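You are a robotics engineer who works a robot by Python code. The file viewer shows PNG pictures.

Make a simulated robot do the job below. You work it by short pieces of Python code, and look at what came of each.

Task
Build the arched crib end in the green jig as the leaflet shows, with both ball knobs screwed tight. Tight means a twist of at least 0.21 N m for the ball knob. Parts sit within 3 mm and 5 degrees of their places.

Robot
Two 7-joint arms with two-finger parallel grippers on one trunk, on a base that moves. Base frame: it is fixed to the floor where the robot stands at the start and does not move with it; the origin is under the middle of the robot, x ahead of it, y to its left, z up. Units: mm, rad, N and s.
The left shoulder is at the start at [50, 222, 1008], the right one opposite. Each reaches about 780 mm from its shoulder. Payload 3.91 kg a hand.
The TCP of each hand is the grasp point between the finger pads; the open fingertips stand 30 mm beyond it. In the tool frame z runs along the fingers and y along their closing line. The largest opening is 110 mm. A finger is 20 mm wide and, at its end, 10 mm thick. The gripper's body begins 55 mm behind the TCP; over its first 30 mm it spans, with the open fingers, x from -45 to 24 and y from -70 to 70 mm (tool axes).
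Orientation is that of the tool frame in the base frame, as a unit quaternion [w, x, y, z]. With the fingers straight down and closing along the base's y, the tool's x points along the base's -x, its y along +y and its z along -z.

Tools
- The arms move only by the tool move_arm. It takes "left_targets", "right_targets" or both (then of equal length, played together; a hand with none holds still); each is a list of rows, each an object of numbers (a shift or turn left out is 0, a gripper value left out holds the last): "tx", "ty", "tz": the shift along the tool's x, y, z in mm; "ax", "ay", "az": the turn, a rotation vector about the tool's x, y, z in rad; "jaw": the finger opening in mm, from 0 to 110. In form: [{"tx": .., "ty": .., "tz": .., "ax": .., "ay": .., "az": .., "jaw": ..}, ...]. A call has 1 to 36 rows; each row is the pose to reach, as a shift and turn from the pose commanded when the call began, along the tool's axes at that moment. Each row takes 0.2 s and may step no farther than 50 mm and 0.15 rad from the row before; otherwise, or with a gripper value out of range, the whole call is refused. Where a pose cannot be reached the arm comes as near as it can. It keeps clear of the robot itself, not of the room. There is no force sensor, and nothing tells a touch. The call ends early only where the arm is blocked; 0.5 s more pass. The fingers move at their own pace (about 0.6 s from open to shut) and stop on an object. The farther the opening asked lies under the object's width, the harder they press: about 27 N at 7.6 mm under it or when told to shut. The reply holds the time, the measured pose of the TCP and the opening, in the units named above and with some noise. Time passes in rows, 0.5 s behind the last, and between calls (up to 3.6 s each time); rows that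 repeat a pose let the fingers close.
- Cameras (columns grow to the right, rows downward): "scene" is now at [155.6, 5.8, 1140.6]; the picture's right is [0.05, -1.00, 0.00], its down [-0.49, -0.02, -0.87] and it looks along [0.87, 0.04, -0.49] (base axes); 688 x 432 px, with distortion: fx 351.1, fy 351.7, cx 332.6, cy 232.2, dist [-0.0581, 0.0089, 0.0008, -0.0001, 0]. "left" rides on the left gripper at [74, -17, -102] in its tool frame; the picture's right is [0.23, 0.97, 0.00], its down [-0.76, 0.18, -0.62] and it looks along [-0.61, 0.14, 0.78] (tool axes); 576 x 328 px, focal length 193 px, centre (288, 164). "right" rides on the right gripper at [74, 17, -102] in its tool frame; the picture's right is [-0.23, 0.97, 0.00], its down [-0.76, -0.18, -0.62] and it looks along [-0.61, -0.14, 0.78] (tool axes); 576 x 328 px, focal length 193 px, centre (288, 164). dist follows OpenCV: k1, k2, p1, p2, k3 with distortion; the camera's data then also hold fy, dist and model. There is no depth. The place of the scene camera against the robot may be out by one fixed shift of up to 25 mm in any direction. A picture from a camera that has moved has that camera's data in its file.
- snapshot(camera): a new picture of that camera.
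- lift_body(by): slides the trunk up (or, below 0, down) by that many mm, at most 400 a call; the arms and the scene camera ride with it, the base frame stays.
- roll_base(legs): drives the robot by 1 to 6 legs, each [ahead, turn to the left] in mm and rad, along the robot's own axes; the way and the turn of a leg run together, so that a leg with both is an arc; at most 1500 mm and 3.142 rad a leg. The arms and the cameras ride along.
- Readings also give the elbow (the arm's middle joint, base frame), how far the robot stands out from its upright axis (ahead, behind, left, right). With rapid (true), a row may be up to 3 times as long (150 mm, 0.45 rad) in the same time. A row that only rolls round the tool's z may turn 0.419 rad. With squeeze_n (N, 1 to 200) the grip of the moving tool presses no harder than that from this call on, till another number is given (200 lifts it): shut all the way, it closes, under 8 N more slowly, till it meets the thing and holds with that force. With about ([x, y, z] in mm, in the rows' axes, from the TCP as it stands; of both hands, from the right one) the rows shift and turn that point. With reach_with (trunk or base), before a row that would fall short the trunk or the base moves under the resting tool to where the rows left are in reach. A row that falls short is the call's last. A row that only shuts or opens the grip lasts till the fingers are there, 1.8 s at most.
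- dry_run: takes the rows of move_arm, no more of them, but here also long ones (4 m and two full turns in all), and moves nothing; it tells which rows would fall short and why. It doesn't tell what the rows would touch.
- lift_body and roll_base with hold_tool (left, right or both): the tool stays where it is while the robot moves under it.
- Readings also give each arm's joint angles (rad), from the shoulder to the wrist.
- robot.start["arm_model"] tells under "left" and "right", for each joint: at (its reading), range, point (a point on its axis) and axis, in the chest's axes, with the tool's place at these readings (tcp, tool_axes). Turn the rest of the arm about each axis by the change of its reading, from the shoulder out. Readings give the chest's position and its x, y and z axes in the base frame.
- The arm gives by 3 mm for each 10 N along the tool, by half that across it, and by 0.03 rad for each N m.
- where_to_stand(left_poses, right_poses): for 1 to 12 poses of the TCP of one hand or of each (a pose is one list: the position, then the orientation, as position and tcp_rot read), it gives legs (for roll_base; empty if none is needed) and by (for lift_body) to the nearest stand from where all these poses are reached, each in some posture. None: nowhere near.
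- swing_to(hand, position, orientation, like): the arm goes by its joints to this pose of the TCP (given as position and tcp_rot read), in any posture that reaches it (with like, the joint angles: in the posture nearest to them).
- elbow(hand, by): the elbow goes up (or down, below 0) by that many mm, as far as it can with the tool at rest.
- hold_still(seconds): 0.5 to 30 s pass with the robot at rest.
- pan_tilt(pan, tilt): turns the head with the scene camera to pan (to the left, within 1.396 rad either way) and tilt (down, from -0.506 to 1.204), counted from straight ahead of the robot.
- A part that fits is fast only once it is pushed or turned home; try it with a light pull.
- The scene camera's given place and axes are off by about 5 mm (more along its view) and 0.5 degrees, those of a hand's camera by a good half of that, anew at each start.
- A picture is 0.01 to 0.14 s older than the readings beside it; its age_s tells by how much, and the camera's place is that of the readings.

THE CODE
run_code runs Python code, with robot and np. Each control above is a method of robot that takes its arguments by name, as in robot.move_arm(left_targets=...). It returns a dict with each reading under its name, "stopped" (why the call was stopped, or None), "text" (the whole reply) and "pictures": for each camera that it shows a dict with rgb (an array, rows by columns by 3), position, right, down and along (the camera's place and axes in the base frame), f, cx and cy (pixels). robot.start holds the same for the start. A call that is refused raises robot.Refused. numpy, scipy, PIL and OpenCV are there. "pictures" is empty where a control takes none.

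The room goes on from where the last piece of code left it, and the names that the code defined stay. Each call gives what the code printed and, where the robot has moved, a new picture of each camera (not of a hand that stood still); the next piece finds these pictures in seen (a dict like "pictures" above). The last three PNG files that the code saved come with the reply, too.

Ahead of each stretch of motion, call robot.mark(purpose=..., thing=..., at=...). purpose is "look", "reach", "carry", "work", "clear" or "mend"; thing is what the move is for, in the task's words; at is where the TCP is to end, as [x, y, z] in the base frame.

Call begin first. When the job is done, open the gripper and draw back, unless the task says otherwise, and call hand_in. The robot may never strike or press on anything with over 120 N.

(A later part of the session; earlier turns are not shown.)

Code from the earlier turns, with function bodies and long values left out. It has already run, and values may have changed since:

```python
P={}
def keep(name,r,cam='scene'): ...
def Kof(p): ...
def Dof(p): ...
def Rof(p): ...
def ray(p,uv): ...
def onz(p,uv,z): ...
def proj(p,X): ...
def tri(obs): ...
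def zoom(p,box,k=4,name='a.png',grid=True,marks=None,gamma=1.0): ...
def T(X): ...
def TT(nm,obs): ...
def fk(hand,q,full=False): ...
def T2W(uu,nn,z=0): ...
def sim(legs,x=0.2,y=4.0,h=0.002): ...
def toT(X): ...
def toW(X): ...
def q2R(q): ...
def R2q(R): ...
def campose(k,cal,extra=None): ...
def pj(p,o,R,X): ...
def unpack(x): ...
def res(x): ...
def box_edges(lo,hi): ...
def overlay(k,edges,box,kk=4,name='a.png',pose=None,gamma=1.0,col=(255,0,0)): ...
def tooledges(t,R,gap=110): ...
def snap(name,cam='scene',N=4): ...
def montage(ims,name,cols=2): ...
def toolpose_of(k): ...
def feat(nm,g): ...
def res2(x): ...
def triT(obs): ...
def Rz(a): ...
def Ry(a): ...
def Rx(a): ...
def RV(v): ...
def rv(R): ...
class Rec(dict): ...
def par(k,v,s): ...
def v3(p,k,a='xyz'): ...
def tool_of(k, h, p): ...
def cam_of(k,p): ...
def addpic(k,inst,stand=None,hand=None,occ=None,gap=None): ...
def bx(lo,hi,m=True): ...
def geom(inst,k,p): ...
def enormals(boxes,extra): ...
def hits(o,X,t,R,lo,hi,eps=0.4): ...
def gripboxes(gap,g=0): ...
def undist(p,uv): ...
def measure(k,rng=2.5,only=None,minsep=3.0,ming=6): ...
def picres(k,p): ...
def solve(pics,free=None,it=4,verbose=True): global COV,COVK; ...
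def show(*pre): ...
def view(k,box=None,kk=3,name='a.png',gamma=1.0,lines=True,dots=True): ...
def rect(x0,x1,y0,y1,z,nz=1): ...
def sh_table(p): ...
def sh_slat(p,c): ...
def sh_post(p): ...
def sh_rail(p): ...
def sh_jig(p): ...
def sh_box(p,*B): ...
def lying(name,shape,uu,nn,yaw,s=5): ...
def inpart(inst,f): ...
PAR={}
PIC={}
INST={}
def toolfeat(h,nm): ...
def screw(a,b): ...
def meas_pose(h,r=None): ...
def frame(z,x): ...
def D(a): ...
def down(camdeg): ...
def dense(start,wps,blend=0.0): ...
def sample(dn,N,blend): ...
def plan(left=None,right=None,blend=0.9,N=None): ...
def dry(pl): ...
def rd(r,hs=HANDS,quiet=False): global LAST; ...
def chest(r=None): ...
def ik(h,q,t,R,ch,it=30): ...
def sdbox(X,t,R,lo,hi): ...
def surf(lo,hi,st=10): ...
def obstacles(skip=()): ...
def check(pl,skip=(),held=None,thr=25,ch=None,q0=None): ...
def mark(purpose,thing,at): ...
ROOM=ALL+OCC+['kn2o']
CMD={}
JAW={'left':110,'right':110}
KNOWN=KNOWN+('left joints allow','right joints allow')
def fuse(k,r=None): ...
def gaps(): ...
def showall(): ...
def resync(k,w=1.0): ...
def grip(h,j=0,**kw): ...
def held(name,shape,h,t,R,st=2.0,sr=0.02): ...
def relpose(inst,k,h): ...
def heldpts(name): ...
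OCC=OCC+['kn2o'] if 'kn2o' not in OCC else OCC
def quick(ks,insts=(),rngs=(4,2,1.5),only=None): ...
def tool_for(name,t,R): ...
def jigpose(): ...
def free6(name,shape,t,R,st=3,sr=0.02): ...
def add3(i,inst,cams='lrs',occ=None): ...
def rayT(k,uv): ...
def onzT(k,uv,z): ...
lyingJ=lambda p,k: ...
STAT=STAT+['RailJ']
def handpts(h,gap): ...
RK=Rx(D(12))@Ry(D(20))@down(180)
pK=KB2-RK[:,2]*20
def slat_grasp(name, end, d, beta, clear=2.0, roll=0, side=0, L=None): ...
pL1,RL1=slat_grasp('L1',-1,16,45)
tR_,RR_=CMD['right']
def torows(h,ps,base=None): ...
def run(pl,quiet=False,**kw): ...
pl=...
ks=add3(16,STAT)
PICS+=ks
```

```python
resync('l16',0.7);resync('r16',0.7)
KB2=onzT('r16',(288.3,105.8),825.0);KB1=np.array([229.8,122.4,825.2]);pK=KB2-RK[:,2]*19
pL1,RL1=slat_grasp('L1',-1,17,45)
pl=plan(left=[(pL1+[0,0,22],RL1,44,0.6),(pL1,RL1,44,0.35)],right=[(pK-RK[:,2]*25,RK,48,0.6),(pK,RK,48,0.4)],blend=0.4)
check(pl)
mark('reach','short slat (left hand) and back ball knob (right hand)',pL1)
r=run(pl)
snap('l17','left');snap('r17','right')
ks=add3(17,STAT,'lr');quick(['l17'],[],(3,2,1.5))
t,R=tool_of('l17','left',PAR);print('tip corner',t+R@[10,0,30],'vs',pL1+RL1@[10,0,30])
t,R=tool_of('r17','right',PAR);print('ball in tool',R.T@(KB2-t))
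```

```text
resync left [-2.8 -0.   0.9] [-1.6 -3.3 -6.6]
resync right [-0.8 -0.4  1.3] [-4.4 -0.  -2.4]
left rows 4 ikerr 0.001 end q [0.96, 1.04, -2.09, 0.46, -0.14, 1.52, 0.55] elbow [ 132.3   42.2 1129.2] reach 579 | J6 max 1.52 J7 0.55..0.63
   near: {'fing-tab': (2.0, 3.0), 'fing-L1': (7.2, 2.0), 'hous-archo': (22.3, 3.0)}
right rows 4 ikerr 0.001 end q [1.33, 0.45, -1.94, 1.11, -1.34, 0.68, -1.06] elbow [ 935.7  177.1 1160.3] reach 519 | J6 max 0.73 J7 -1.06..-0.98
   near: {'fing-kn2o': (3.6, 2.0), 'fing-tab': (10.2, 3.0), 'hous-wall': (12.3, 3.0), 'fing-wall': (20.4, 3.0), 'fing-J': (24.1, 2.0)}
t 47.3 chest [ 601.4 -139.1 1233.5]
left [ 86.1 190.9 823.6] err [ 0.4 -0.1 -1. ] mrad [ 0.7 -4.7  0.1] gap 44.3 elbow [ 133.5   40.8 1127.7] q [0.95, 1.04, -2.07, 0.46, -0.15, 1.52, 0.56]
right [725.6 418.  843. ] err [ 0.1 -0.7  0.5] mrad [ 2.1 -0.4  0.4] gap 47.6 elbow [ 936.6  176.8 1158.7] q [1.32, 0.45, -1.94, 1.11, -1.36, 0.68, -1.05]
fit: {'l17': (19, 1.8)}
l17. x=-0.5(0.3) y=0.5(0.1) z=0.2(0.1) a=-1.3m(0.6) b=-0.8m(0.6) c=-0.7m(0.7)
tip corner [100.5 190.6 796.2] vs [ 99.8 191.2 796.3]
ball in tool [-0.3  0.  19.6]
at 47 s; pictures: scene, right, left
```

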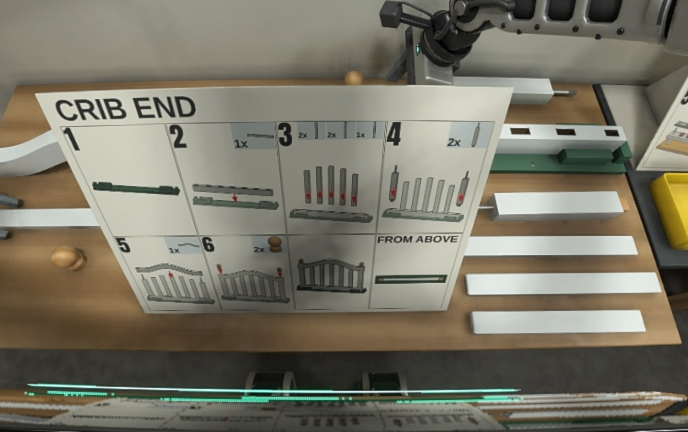

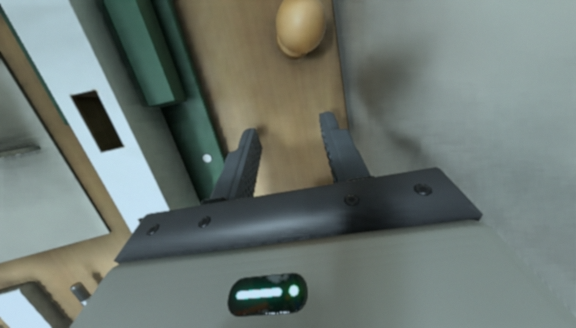

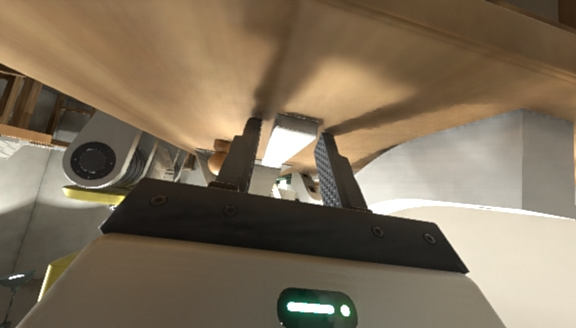

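```python
snap('s17');addpic('s17',STAT,hand={'left':'l17','right':'r17'},occ=OCC,gap=gaps())
montage([zoom('r17',(255,0,355,75),7,None),zoom('s17',(325,55,425,130),7,None),zoom('r16',(240,70,340,145),7,None),zoom('s16',(325,55,425,130),7,None)],'a.png')
print(triT([('r17',(301,22)),('s17',(353.5,78))]))
print(onzT('r17',(301,22),825),onzT('s17',(353.5,78),825))
print(onzT('r16',(288.3,105.8),825),onzT('s16',(395,86),825))
for row in torows('right',pl['right'],base=(pK-RK[:,2]*60,RK)): print({k:round(v,3) for k,v in row.items()})
```

```text
(array([648.1, 445.6, 828.5]), [0.9, 0.9])
[647.9 446.  825. ] [647.6 449.9 825. ]
[719.1 422.4 825. ] [720.1 432.2 825. ]
{'tx': -0.156, 'ty': 0.501, 'tz': 8.674, 'ax': 0.002, 'ay': -0.0, 'az': 0.002, 'jaw': 49.405}
{'tx': -0.018, 'ty': 0.058, 'tz': 33.982, 'ax': 0.0, 'ay': -0.0, 'az': 0.0, 'jaw': 48.0}
{'tx': 0.0, 'ty': 0.0, 'tz': 52.56, 'ax': -0.0, 'ay': 0.0, 'az': 0.0, 'jaw': 48.0}
{'tx': 0.0, 'ty': 0.0, 'tz': 60.0, 'ax': -0.0, 'ay': 0.0, 'az': 0.0, 'jaw': 48.0}
at 47 s; pictures: a.png
```

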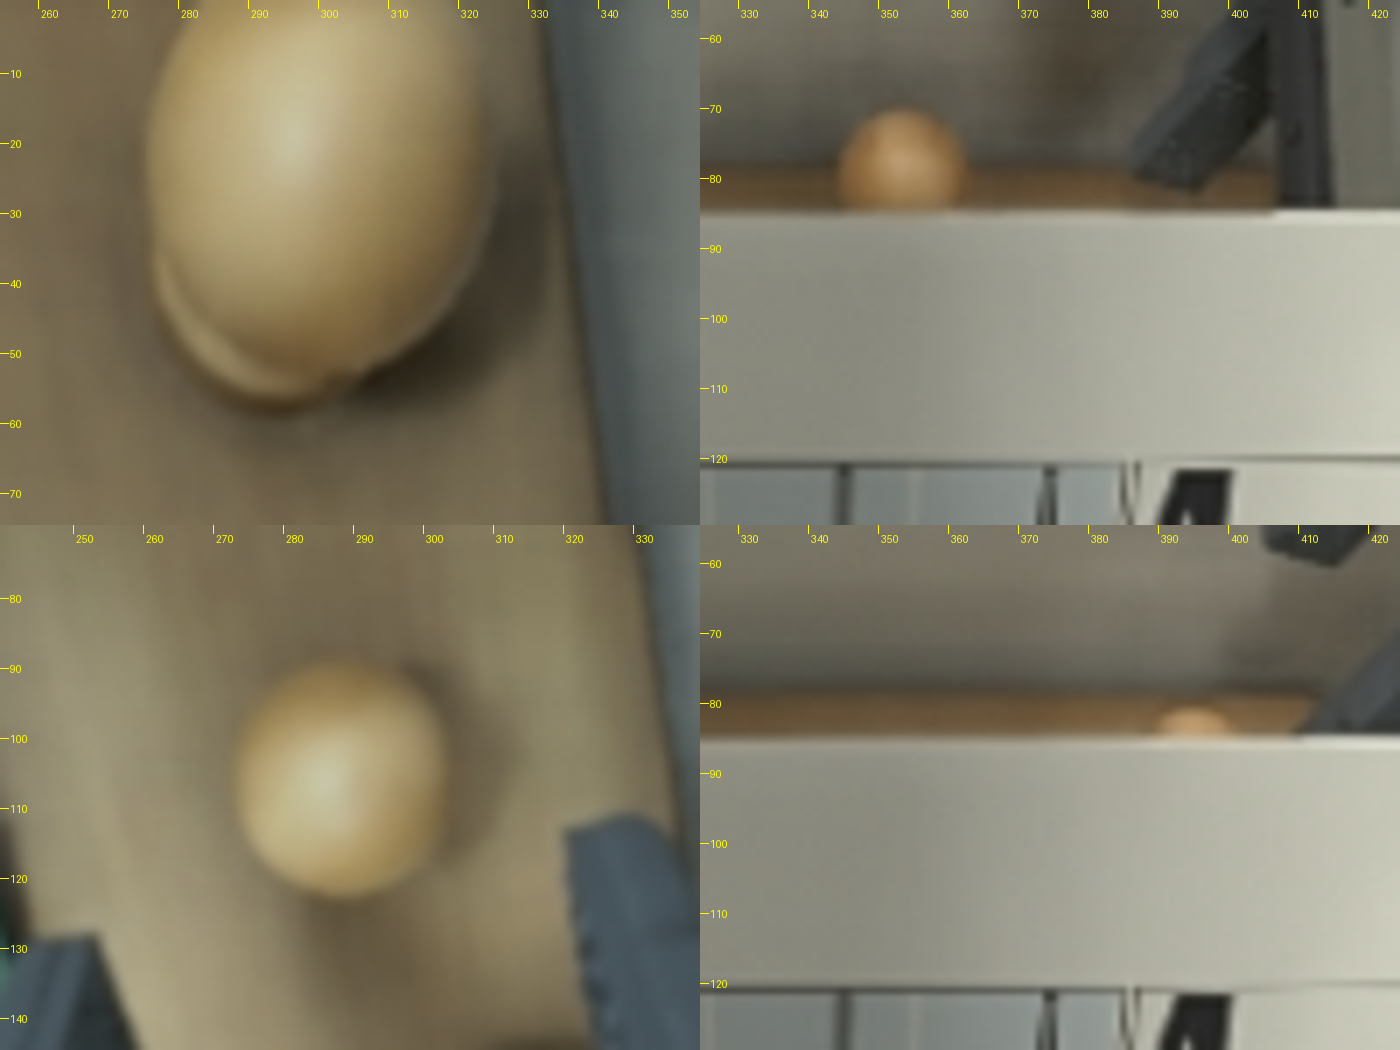

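```python
mark('reach','short slat',pL1)
grip('left')
KB2=onzT('r17',(300.5,20),825.2);print(KB2);KB2=np.array([648.,446,825.2]);KN2=KB2-[0,0,31]
GAPMIN={}
for cam,tu,tn in [(235,20,18),(250,18,18),(265,15,17)]:
    RK=Rx(D(tn))@Ry(D(tu))@down(cam);pK=KB2-RK[:,2]*19
    pl=plan(right=[(CMD['right'][0]-CMD['right'][1][:,2]*45,CMD['right'][1],48),(pK-RK[:,2]*50,RK,48),(pK,RK,48)]);print(cam,tu,tn);check(pl,skip=['kn2o'],thr=40)
```

```text
left [ 86.1 190.8 823.4] err [ 0.5 -0.2 -1.2] mrad [ 1.  -1.5  1.3] gap 28.7
[646.8 445.9 825.2]
235 20 18
right rows 11 ikerr 0.001 end q [1.3, 0.26, -1.93, 0.99, -1.5, 0.61, -1.86] elbow [ 882.6  190.3 1148.8] reach 534 | J6 max 0.71 J7 -1.86..-1.02
   near: {'hous-wall': (-9.4, 10.0), 'fing-tab': (5.3, 10.0), 'fing-wall': (6.1, 10.0), 'fing-J': (26.3, 0.0), 'fore-leaf': (31.3, 10.0), 'wrist-wall': (34.8, 10.0), 'hous-RailJ': (37.8, 0.0), 'fing-RailJ': (39.9, 0.0)}
250 18 18
right rows 13 ikerr 0.001 end q [1.32, 0.24, -1.95, 0.99, -1.53, 0.63, -2.06] elbow [ 877.8  192.3 1152.3] reach 534 | J6 max 0.72 J7 -2.06..-1.02
   near: {'hous-wall': (-0.2, 12.0), 'fing-tab': (6.0, 12.0), 'fing-wall': (12.8, 12.0), 'fing-J': (26.3, 0.0), 'fore-leaf': (29.7, 12.0), 'wrist-wall': (35.4, 12.0), 'hous-RailJ': (37.8, 0.0), 'fing-RailJ': (39.9, 0.0)}
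265 15 17
right rows 15 ikerr 0.001 end q [1.33, 0.21, -1.97, 0.97, -1.55, 0.68, -2.28] elbow [ 868.3  194.8 1155.3] reach 537 | J6 max 0.74 J7 -2.28..-1.02
   near: {'hous-wall': (3.1, 6.0), 'fing-tab': (8.8, 14.0), 'fing-wall': (20.3, 14.0), 'fing-J': (26.3, 0.0), 'fore-leaf': (27.8, 14.0), 'wrist-wall': (33.4, 14.0), 'hous-RailJ': (37.7, 0.0), 'fing-RailJ': (39.9, 0.0)}
at 48 s; pictures: scene, left
```

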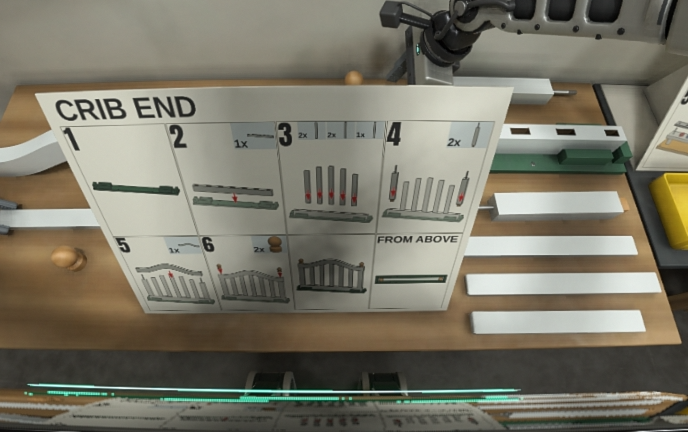

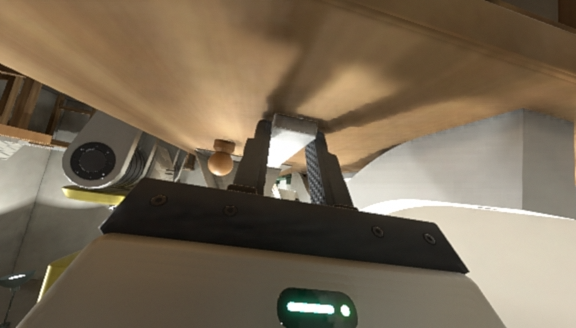

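```python
RK=Rx(D(22))@Ry(D(14))@down(268);pK=KB2-RK[:,2]*20
t0,R0=CMD['right'];Rm=R0@RV(rv(R0.T@RK)*0.25)
w=[(t0-R0[:,2]*45+[0,-15,0],Rm,50),(pK-RK[:,2]*60+[5,-8,0],R0@RV(rv(R0.T@RK)*0.85),50),(pK-RK[:,2]*45,RK,50)]
pl=plan(right=w+[(pK,RK,50)]);check(pl,skip=['kn2o'],thr=40)
pl=plan(right=w);check(pl,thr=30)
if dry(pl):
    mark('mend','ball knob (it has moved)',w[-1][0])
    r=run(pl)
    snap('r18','right');snap('s18');snap('l18','left')
```

```text
right rows 14 ikerr 0.001 end q [1.38, 0.22, -2.09, 1.07, -1.69, 0.57, -2.12] elbow [ 871.7  197.7 1169. ] reach 524 | J6 max 0.70 J7 -2.12..-1.07
   near: {'fing-tab': (9.9, 13.0), 'hous-wall': (13.7, 0.0), 'fing-wall': (18.6, 13.0), 'fing-J': (21.7, 0.5), 'fore-leaf': (26.6, 13.0), 'fing-RailJ': (27.7, 2.0), 'hous-RailJ': (29.6, 0.0)}
right rows 13 ikerr 0.001 end q [1.5, 0.32, -2.1, 1.3, -1.76, 0.62, -1.99] elbow [ 901.1  197.  1203.8] reach 491 | J6 max 0.70 J7 -1.99..-1.07
   near: {'hous-wall': (13.7, 0.0), 'fing-tab': (15.4, 0.0), 'fing-kn2o': (16.5, 12.0), 'fing-J': (21.7, 0.5), 'fing-wall': (23.3, 0.0), 'fing-RailJ': (27.7, 2.0), 'hous-RailJ': (29.6, 0.0)}
dry: every row is in reach
t 50.8 chest [ 601.2 -136.4 1232.9]
right [664.8 423.  884. ] err [1.1 0.6 0.3] mrad [0.3 2.2 4.5] gap 50.1 elbow [ 902.5  198.8 1203.3] q [1.5, 0.32, -2.1, 1.3, -1.76, 0.61, -1.99]
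at 51 s; pictures: scene, right
```

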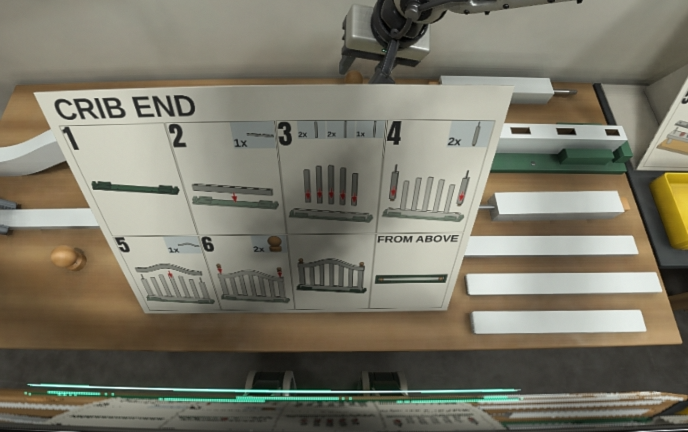

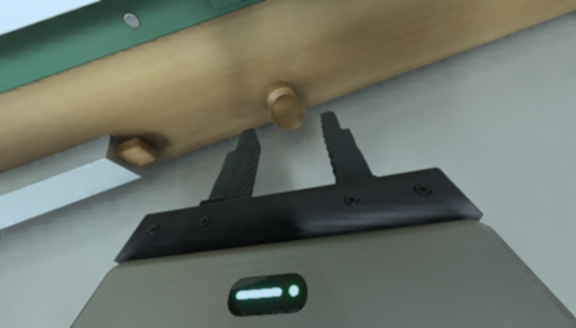

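```python
ks=add3(18,STAT,'rs');quick(['r18'],[],(3,2,1.5))
o,R=cam_of('r18',PAR);uv=pj(P['r18'],o,R,KB2);print(uv)
zoom('r18',(250,70,330,140),12,'a.png',marks=uv,gamma=.8)
view('r18',(0,0,400,230),3,'b.png',gamma=.8)
```

```text
fit: {'r18': (35, 0.98)}
r18. x=-1.7(0.2) y=0.1(0.1) z=-1.0(0.2) a=-0.2m(0.8) b=-0.2m(0.7) c=1.3m(0.6)
[[287.9 113.6]]
at 51 s; pictures: a.png, b.png
```

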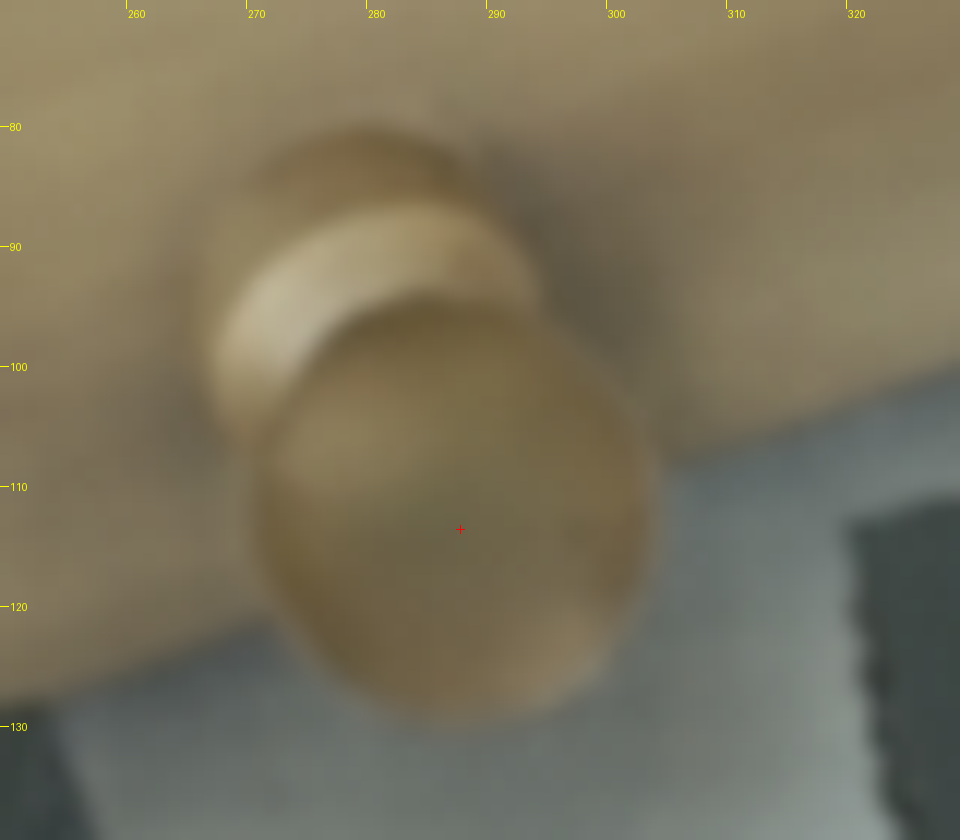

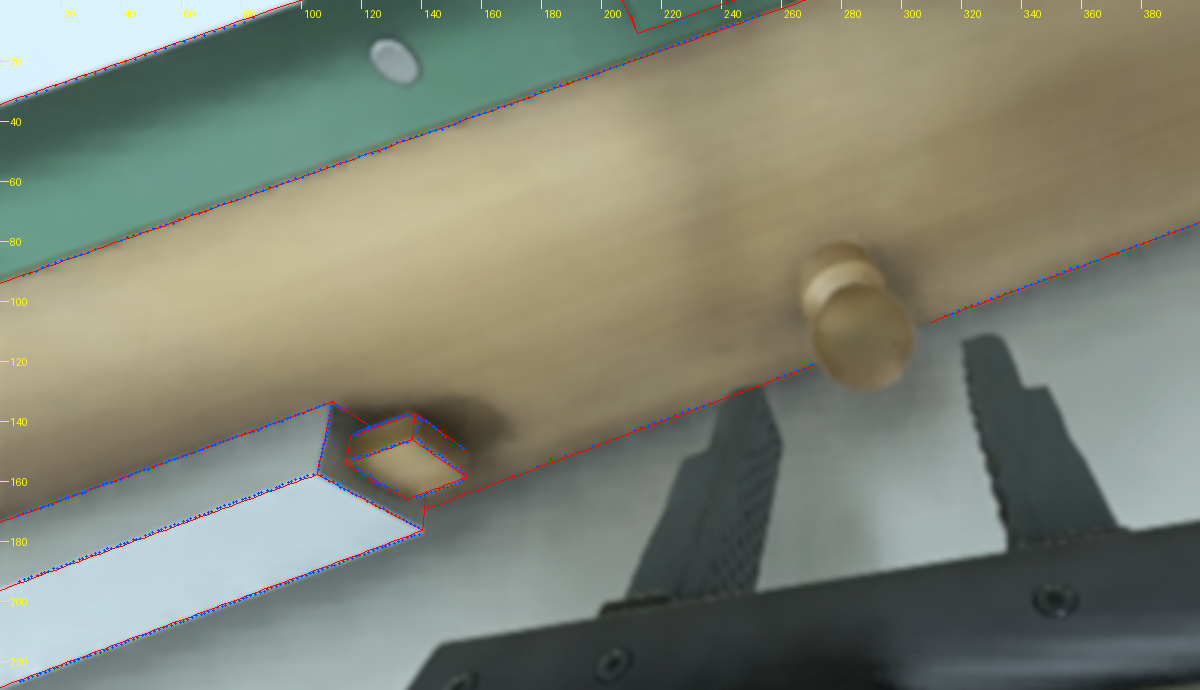

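```python
resync('r18',0.6);PICS+=['r18']
KB2=onzT('r18',(287.4,112.4),825.2);print(KB2);pK=KB2-RK[:,2]*20
pl=plan(right=[(pK,RK,50,0.4)])
mark('reach','ball knob',pK)
r=run(pl);snap('r19','right')
px=P['r19']['rgb'][120:140,278:296].reshape(-1,3).mean(0);print(px)
zoom('r19',(220,80,360,200),7,'a.png',gamma=.8)
```

```text
resync right [-0.6 -0.8 -0. ] [0.4 3.5 4.5]
[648.2 444.3 825.2]
t 52.0 chest [ 601.2 -136.4 1232.9]
right [653.2 438.  844.8] err [0.2 1.  1.6] mrad [1.6 1.9 1.7] gap 50.1 elbow [ 873.5  198.7 1169.7] q [1.39, 0.23, -2.08, 1.09, -1.71, 0.57, -2.11]
[74.4 63.6 38.3]
at 52 s; pictures: scene, right, a.png
```

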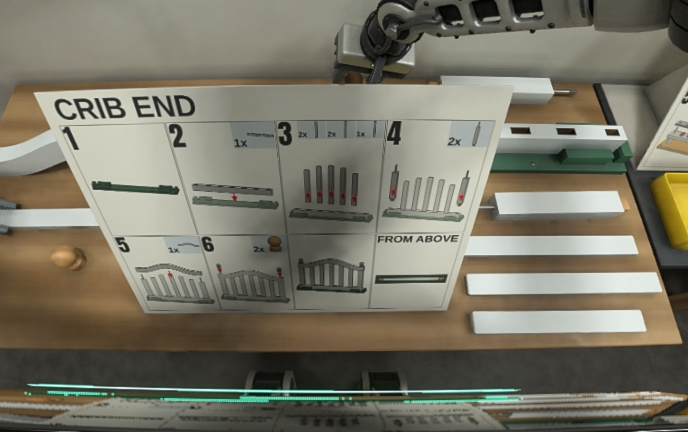

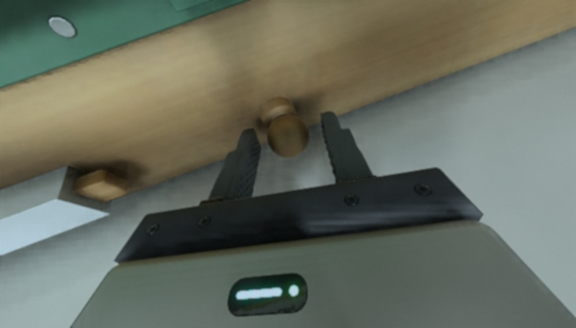

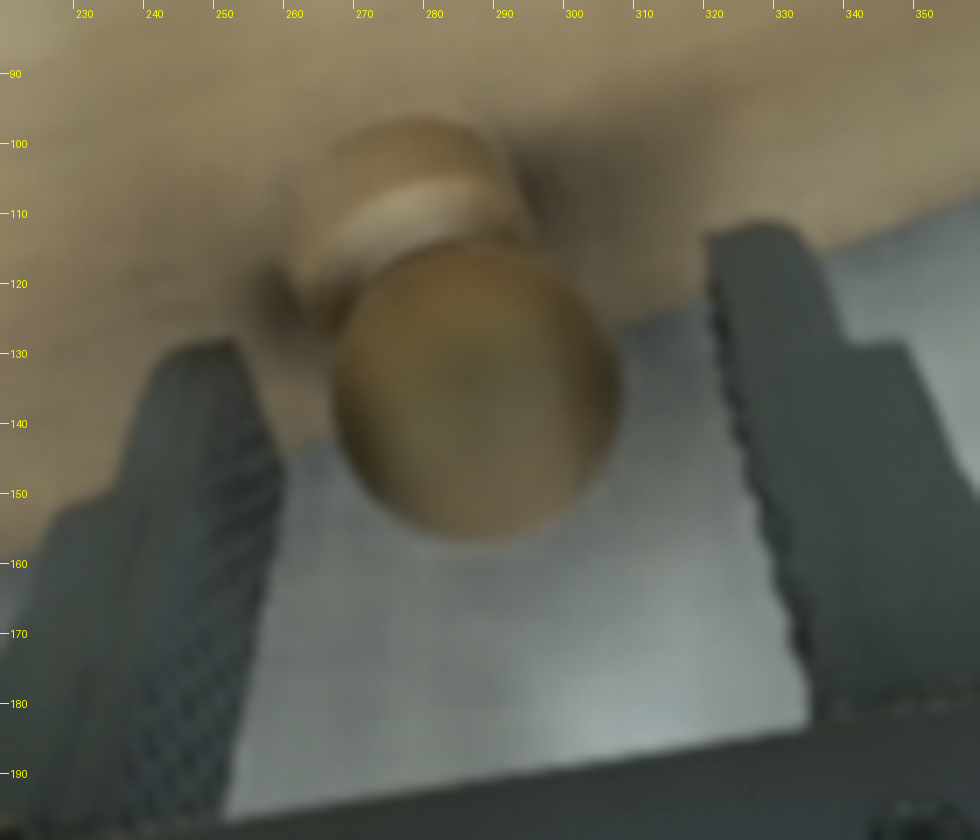

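```python
mark('reach','ball knob',pK)
grip('right')
a_,b_=relpose('L1','l17','left');held('L1h',('slat','s'),'left',a_,b_,st=1.5,sr=(0.03,0.03,0.03))
STAT.remove('L1');ROOM.remove('L1');ROOM.remove('kn2o')
RU=np.array([[0,1,0],[0,0,-1],[-1,0,0.]])   # columns: part x=-Z, y=+u, z=-n
def railpose(): return INST['RailJ'][1](PAR,None)
SLOTD=22.0
def slot_xy(i):
    t,R=railpose();x=i*PAR['rail.p'] if abs(i)<3 else np.sign(i)*PAR['rail.pe'];return t+R@np.array([x,0,PAR['rail.h']])
def slat_at(i,h,c):
    # h: height of the tip over the rail's top
    t,R=railpose();return slot_xy(i)+R@np.array([0,PAR['slat.t']/2,h+PAR['slat.L'+c]/2]),R@RU
pH,RH=tool_for('L1h',*slat_at(-2,28,'s'));print(pH,RH[:,2],np.linalg.det(RU))
t0,R0=CMD['left'];w_=rv(R0.T@RH)
KS=np.array([842,247,825.2]);pS=KS-RK[:,2]*20
tK=CMD['right'][0]
pl=plan(left=[(t0+[0,0,30],R0,0,0.5),(t0+[20,0,150],R0@RV(w_*0.2),0),((200,230,1120),R0@RV(w_*0.75),0),((330,295,1195),RH,0)],
        right=[(tK+[0,-4,25],RK,0,0.5),(tK+[30,-45,85],RK,0),(pS+[-10,40,85],RK,0),(pS+[0,0,45],RK,0,0.7),(pS+[0,0,-0.5],RK,0,0.35)])
GAPMIN={'left':29,'right':31}
kb=RK.T@(np.array([[x,y,z] for x,y in[(14,0),(-14,0),(0,14),(0,-14)] for z in(-31,0)]).T).astype(float)
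check(pl,held={'left':heldpts('L1h'),'right':kb.T+[0,0,20]},thr=30);dry(pl)
```

```text
right [653.3 437.9 844.5] err [0.3 0.8 1.3] mrad [ 0.6 -1.8  1.1] gap 29.4
[ 680.8  297.2 1119.1] [-0.   0.7 -0.7] 1.0
left rows 18 ikerr 0.001 end q [1.95, 1.31, -1.58, 2.33, -1.93, 1.36, 1.06] elbow [  96.9    4.  1268.5] reach 269 | J6 max 1.49 J7 0.58..1.06
   near: {'held-tab': (9.0, 0.0), 'held-leafb': (9.6, 0.0), 'fing-tab': (11.3, 0.0), 'held-archo': (20.5, 14.5), 'held-leaf': (25.7, 5.0), 'hous-archo': (27.0, 0.0), 'held-kn1o': (28.7, 2.0)}
right rows 18 ikerr 0.001 end q [1.47, 1.09, -2.3, 2.02, -2.51, 0.53, -1.67] elbow [1080.4   61.9 1204.1] reach 345 | J6 max 0.67 J7 -2.07..-1.67
   near: {'held-tab': (-0.6, 17.0), 'cam-leaf': (0.7, 7.5), 'fing-P1': (8.1, 17.0), 'fing-tab': (11.7, 17.0), 'held-J': (17.1, 17.0), 'held-P1': (17.4, 17.0), 'fing-J': (18.5, 17.0), 'hous-wall': (18.6, 0.0), 'fing-wall': (21.9, 0.0), 'held-wall': (22.2, 0.0), 'wrist-leaf': (23.4, 7.0), 'fore-leaf': (25.7, 6.5), 'held-RailJ': (26.4, 10.0)}
dry: every row is in reach
at 53 s; pictures: scene, right
```

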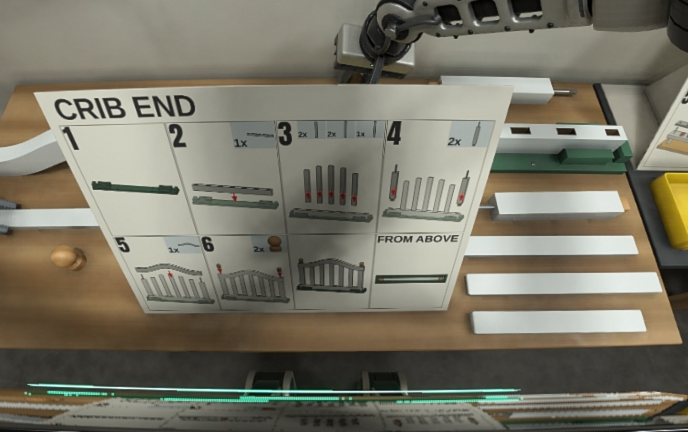

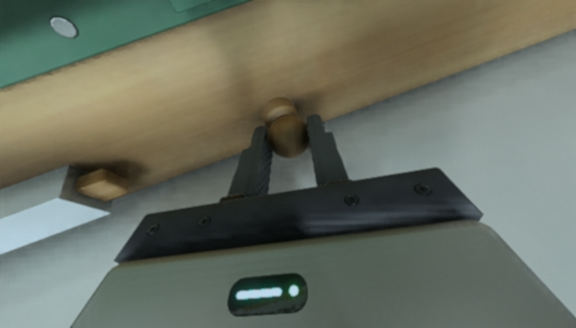

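```python
pl=plan(left=[(t0+[-3,0,30],R0,0,0.5),(t0+[5,0,150],R0@RV(w_*0.2),0),((140,225,1110),R0@RV(w_*0.7),0),((230,340,1165),RH,0),((480,335,1150),RH,0),(pH+[-15,5,15],RH,0),(pH,RH,0,0.5)],
        right=[(tK+[0,-4,25],RK,0,0.5),(tK+[40,-25,85],RK,0),((850,390,930),RK,0),(pS+[12,25,85],RK,0),(pS+[0,0,45],RK,0,0.7),(pS+[0,0,-0.5],RK,0,0.3)])
check(pl,held={'left':heldpts('L1h'),'right':kb.T+[0,0,20]},thr=30)
if dry(pl):
    mark('carry','short slat (left hand) and ball knob to the front (right hand)',pH)
    r=run(pl)
    snap('l20','left');snap('r20','right');snap('s20')
```

```text
left rows 28 ikerr 0.001 end q [1.78, 0.0, -1.67, 1.81, -2.15, 1.63, 1.84] elbow [ 399.2  205.9 1291.6] reach 393 | J6 max 1.63 J7 0.58..1.84
   near: {'held-archo': (-2.8, 14.0), 'held-tab': (9.3, 0.0), 'held-leafb': (10.5, 0.0), 'fing-tab': (11.5, 0.0), 'hous-archo': (27.1, 0.0), 'held-kn1o': (27.8, 2.0), 'held-RailJ': (28.0, 27.0)}
right rows 28 ikerr 0.001 end q [1.42, 1.11, -2.23, 2.02, -2.49, 0.55, -1.72] elbow [1082.9   56.2 1198.2] reach 345 | J6 max 0.65 J7 -2.31..-1.72
   near: {'held-tab': (-0.6, 27.0), 'fing-P1': (8.1, 27.0), 'fing-tab': (11.7, 27.0), 'held-J': (17.1, 27.0), 'held-P1': (17.4, 27.0), 'hous-wall': (18.3, 0.0), 'fing-J': (18.5, 27.0), 'fing-wall': (21.6, 0.0), 'held-wall': (21.9, 0.0), 'held-RailJ': (28.7, 16.5)}
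dry: every row is in reach
t 59.0 chest [ 600.8 -137.9 1234.7]
left [ 680.9  298.6 1119.8] err [0.1 1.4 0.7] mrad [ 6.1 -2.5  4.8] gap 28.7 elbow [ 396.1  202.7 1292.4] q [1.77, 0.0, -1.67, 1.8, -2.17, 1.62, 1.83]
right [846.5 240.3 844.3] err [-0.3  0.6  1.6] mrad [ 2.5 -2.3  0.8] gap 29.4 elbow [1087.8   43.5 1188.7] q [1.32, 1.13, -2.12, 2.02, -2.46, 0.58, -1.79]
at 59 s; pictures: scene, right, left
```

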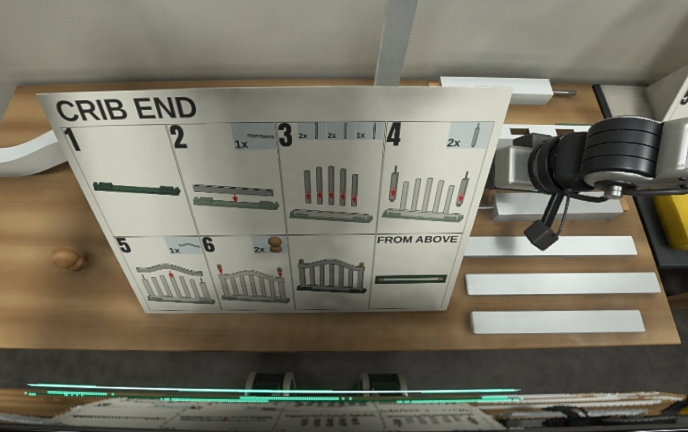

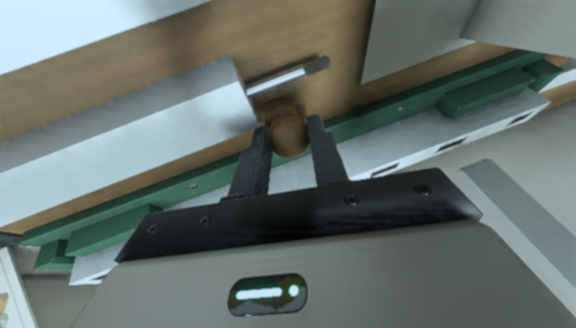

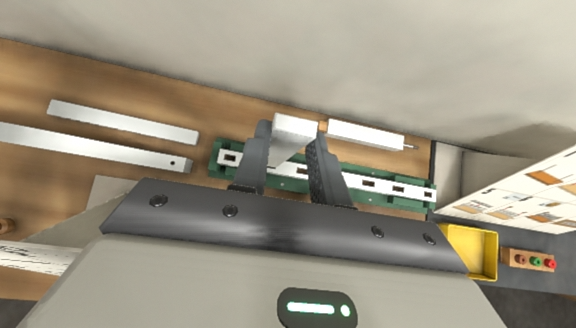

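```python
d=np.abs(P['s20']['rgb'][120:190,0:60].astype(int)-P['s17']['rgb'][120:190,0:60]).mean();print('arch patch diff',d)
KN2=KS-[0,0,31];ROOM.append('kn2o')
ks=add3(20,STAT+['L1h']);quick(ks,['L1h'],(4,2.5,1.5))
def tip_err(name,k,i):
    t,R=INST[name][1](PAR,k);sh=INST[name][0]
    tip=t+R@(np.array([PAR['slat.L'+sh[1]]/2,0,PAR['slat.t']/2]) if sh[0]=='slat' else np.array([PAR['post.L']/2+PAR['post.tl'],0,PAR['post.h']/2]))
    Rr=railpose()[1];e=Rr.T@(tip-slot_xy(i));a=rv(R@(Rr@RU).T)*1000;print('tip-slot',e,'tilt mrad',a);return e,a
tip_err('L1h','l20',-2)
view('l20',(200,100,360,200),9,'a.png');view('r20',(380,40,576,260),5,'b.png');view('s20',(350,0,450,100),8,'c.png')
```

```text
arch patch diff 7.962698412698413
fit: {'l20': (82, 0.51), 'r20': (70, 1.09), 's20': (72, 0.47)}
l20. x=-0.5(0.2) y=-0.0(0.2) z=0.0(0.1) a=-0.2m(0.7) b=2.3m(0.4) c=1.8m(0.3)
r20. x=-0.2(0.1) y=-1.2(0.0) z=-2.1(0.1) a=-2.3m(0.7) b=2.5m(0.2) c=1.1m(0.3)
s20. x=1.1(0.2) y=-0.3(0.3) z=-0.4(0.2) a=0.2m(0.5) b=0.0m(0.3) c=-0.1m(0.3)
L1h. x=-1.8(0.1) y=-1.0(0.2) z=0.6(0.2) a=-6.1m(7.4) b=-3.0m(1.1) c=7.1m(7.9)
tip-slot [-0.1  0.2 26.8] tilt mrad [ 2.5 -0.8 -6.6]
at 59 s; pictures: a.png, b.png, c.png
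```

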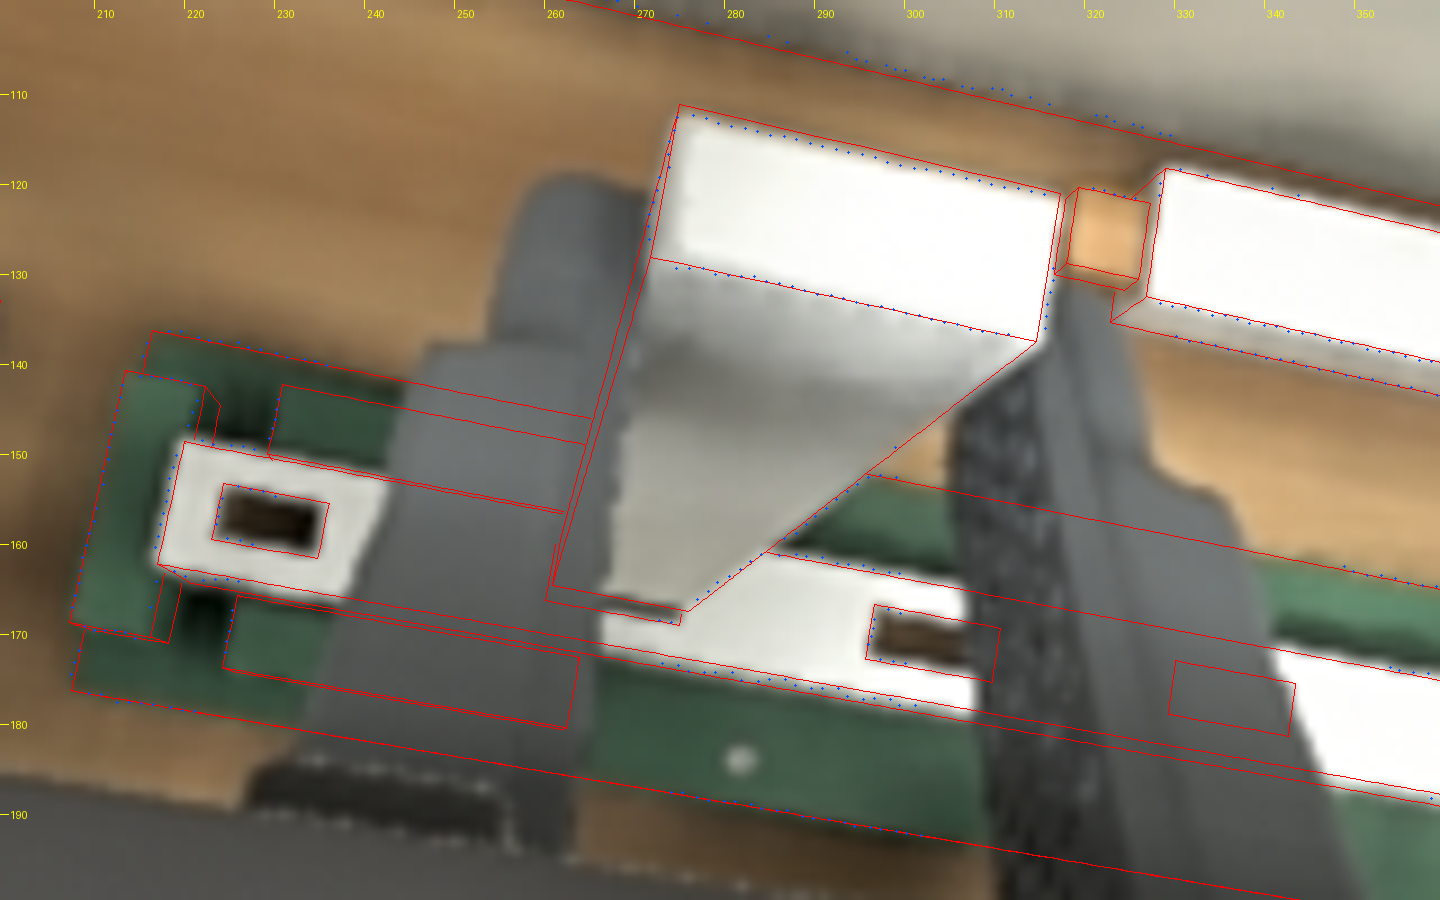

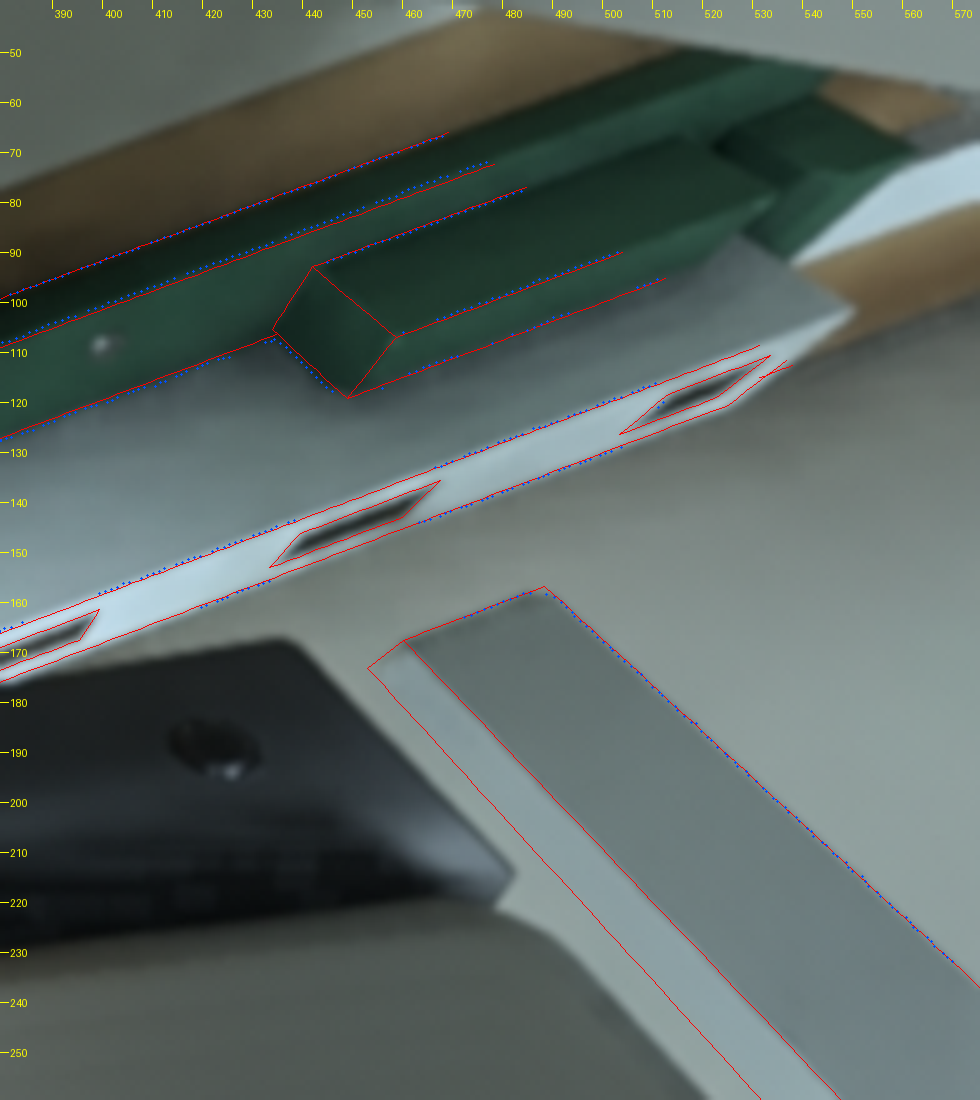

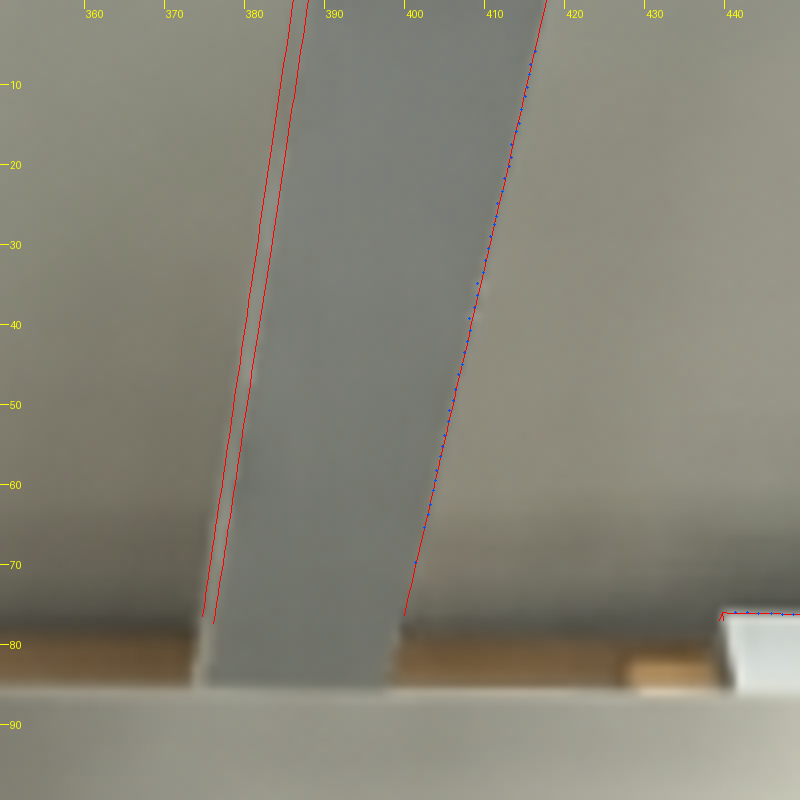

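```python
PICS+=['l20','r20']
def shift(h,d,w=(0,0,0),about=None,jaw=None,speed=0.3):
    t,R=CMD[h];Q=RV(np.array(w,float));c=t if about is None else np.array(about)
    return (c+Q@(t-c)+np.array(d,float),Q@R,JAW[h] if jaw is None else jaw,speed)
def tip_of(name,k):
    t,R=INST[name][1](PAR,k);sh=INST[name][0]
    return t+R@(np.array([PAR['slat.L'+sh[1]]/2,0,PAR['slat.t']/2]) if sh[0]=='slat' else np.array([PAR['post.L']/2+PAR['post.tl'],0,PAR['post.h']/2]))
e,a=tip_err('L1h','l20',-2)
w=shift('left',[-e[0],-e[1],4-e[2]],about=tip_of('L1h','l20'))
mark('carry','short slat',w[0])
r=run(plan(left=[w],right=[shift('right',[0,0,0],jaw=48,speed=0.3)]))
snap('l21','left');snap('r21','right');snap('s21')
ks=add3(21,STAT+['L1h']);quick(ks,['L1h'],(2.5,1.5))
e,a=tip_err('L1h','l21',-2)
montage([view('l21',(240,140,320,190),9,None),zoom('l21',(240,140,320,190),9,None),view('r21',(410,120,490,170),9,None),zoom('r21',(410,120,490,170),9,None)],'a.png')
```

```text
tip-slot [-0.1  0.2 26.8] tilt mrad [ 2.5 -0.8 -6.6]
t 60.3 chest [ 600.9 -137.7 1234.6]
left [ 680.4  297.6 1094.4] err [-0.5  0.6 -1.9] mrad [ 3.5 -2.1  0.2] gap 28.7 elbow [ 399.3  208.6 1278.4] q [1.72, -0.0, -1.72, 1.81, -2.21, 1.61, 1.86]
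right [846.7 238.9 842.1] err [-0.1 -0.8 -0.6] mrad [ 2.5 -2.3  0.8] gap 48.3 elbow [1084.8   43.8 1188.7] q [1.32, 1.13, -2.11, 2.01, -2.47, 0.58, -1.78]
fit: {'l21': (86, 0.59), 'r21': (65, 1.01), 's21': (74, 0.45)}
l21. x=0.4(0.2) y=0.6(0.2) z=1.0(0.1) a=0.6m(0.7) b=2.3m(0.3) c=-0.5m(0.2)
r21. x=-0.5(0.1) y=-0.6(0.0) z=-1.9(0.1) a=-1.5m(0.7) b=-0.3m(0.2) c=0.8m(0.3)
s21. x=1.0(0.2) y=-0.3(0.3) z=-0.5(0.2) a=0.2m(0.5) b=-0.0m(0.3) c=0.0m(0.3)
L1h. x=-1.0(0.3) y=-1.0(0.2) z=-0.7(0.5) a=-2.6m(5.4) b=0.4m(1.4) c=2.3m(5.5)
tip-slot [-0.3 -0.4  3.6] tilt mrad [ 4.2 -1.4 -2.4]
at 60 s; pictures: scene, right, left, a.png
```

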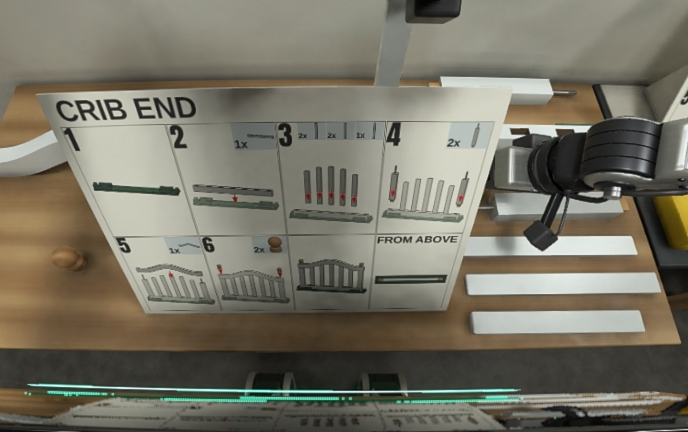

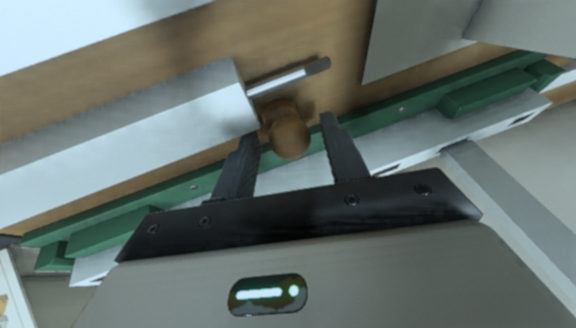

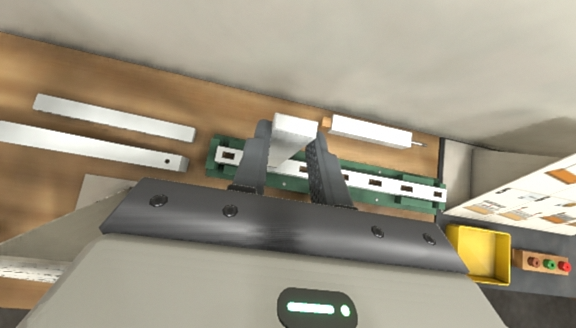

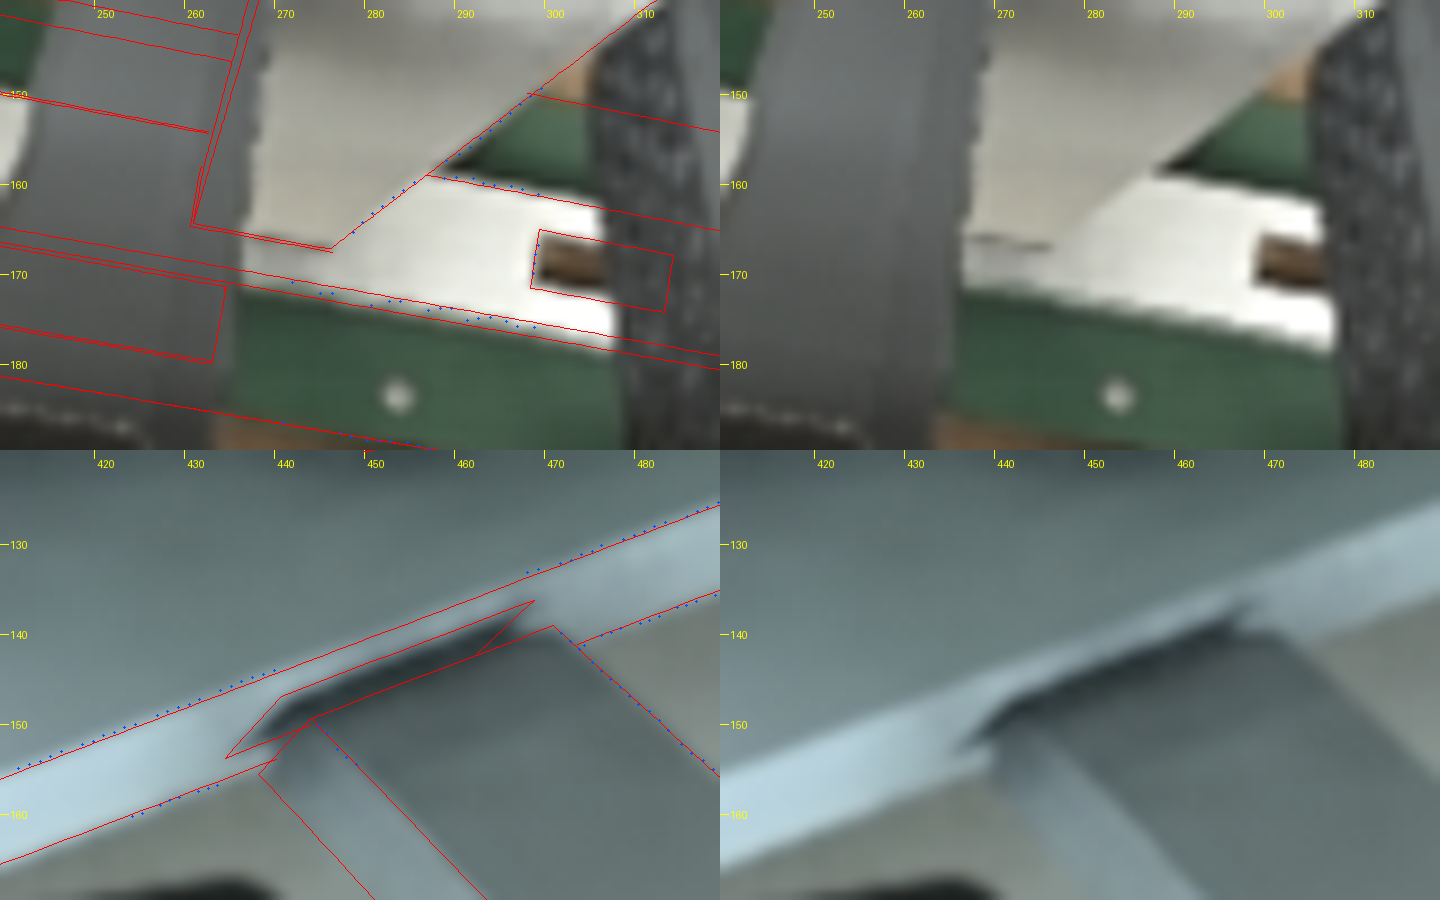

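```python
w1=shift('left',[-e[0],-e[1],-e[2]-12],speed=0.2)
mark('work','short slat (press home)',w1[0]+[0,0,-13])
r=run(plan(left=[w1]),quiet=True)
if abs(meas_pose('left')[0][2]-CMD['left'][0][2])<3:
    r=run(plan(left=[shift('left',[0,0,-13],speed=0.15)]),quiet=True)
snap('l22','left');snap('r22','right');snap('s22')
ks=add3(22,STAT+['L1h']);quick(ks,['L1h'],(4,2.5,1.5))
e,a=tip_err('L1h','l22',-2)
montage([view('l22',(240,100,340,190),7,None),zoom('l22',(240,100,340,190),7,None),view('r22',(410,110,510,200),7,None),zoom('r22',(410,110,510,200),7,None)],'a.png')
```

```text
left [ 681.   297.7 1078.9] err [-0.2  0.2 -1.8] mrad [ 6.  -2.8  0.5] gap 28.7
left [ 682.1  297.4 1071.9] err [1.  0.  4.2] mrad [10.1 -1.9  0.8] gap 28.7
fit: {'l22': (95, 0.61), 'r22': (70, 1.16), 's22': (70, 0.45)}
l22. x=1.3(0.2) y=-0.0(0.2) z=1.7(0.1) a=-0.8m(0.7) b=2.0m(0.3) c=-0.5m(0.2)
r22. x=-0.5(0.1) y=-0.7(0.0) z=-1.8(0.1) a=-1.3m(0.7) b=-0.6m(0.2) c=0.8m(0.3)
s22. x=1.1(0.2) y=-0.3(0.3) z=-0.4(0.2) a=0.3m(0.5) b=0.0m(0.3) c=0.0m(0.3)
L1h. x=-1.0(0.3) y=-1.1(0.2) z=-0.5(0.5) a=-6.6m(5.3) b=-5.1m(1.7) c=7.9m(5.3)
tip-slot [  0.2  -0.4 -19.8] tilt mrad [ 5.5  1.4 -7.7]
at 62 s; pictures: scene, left, a.png
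```

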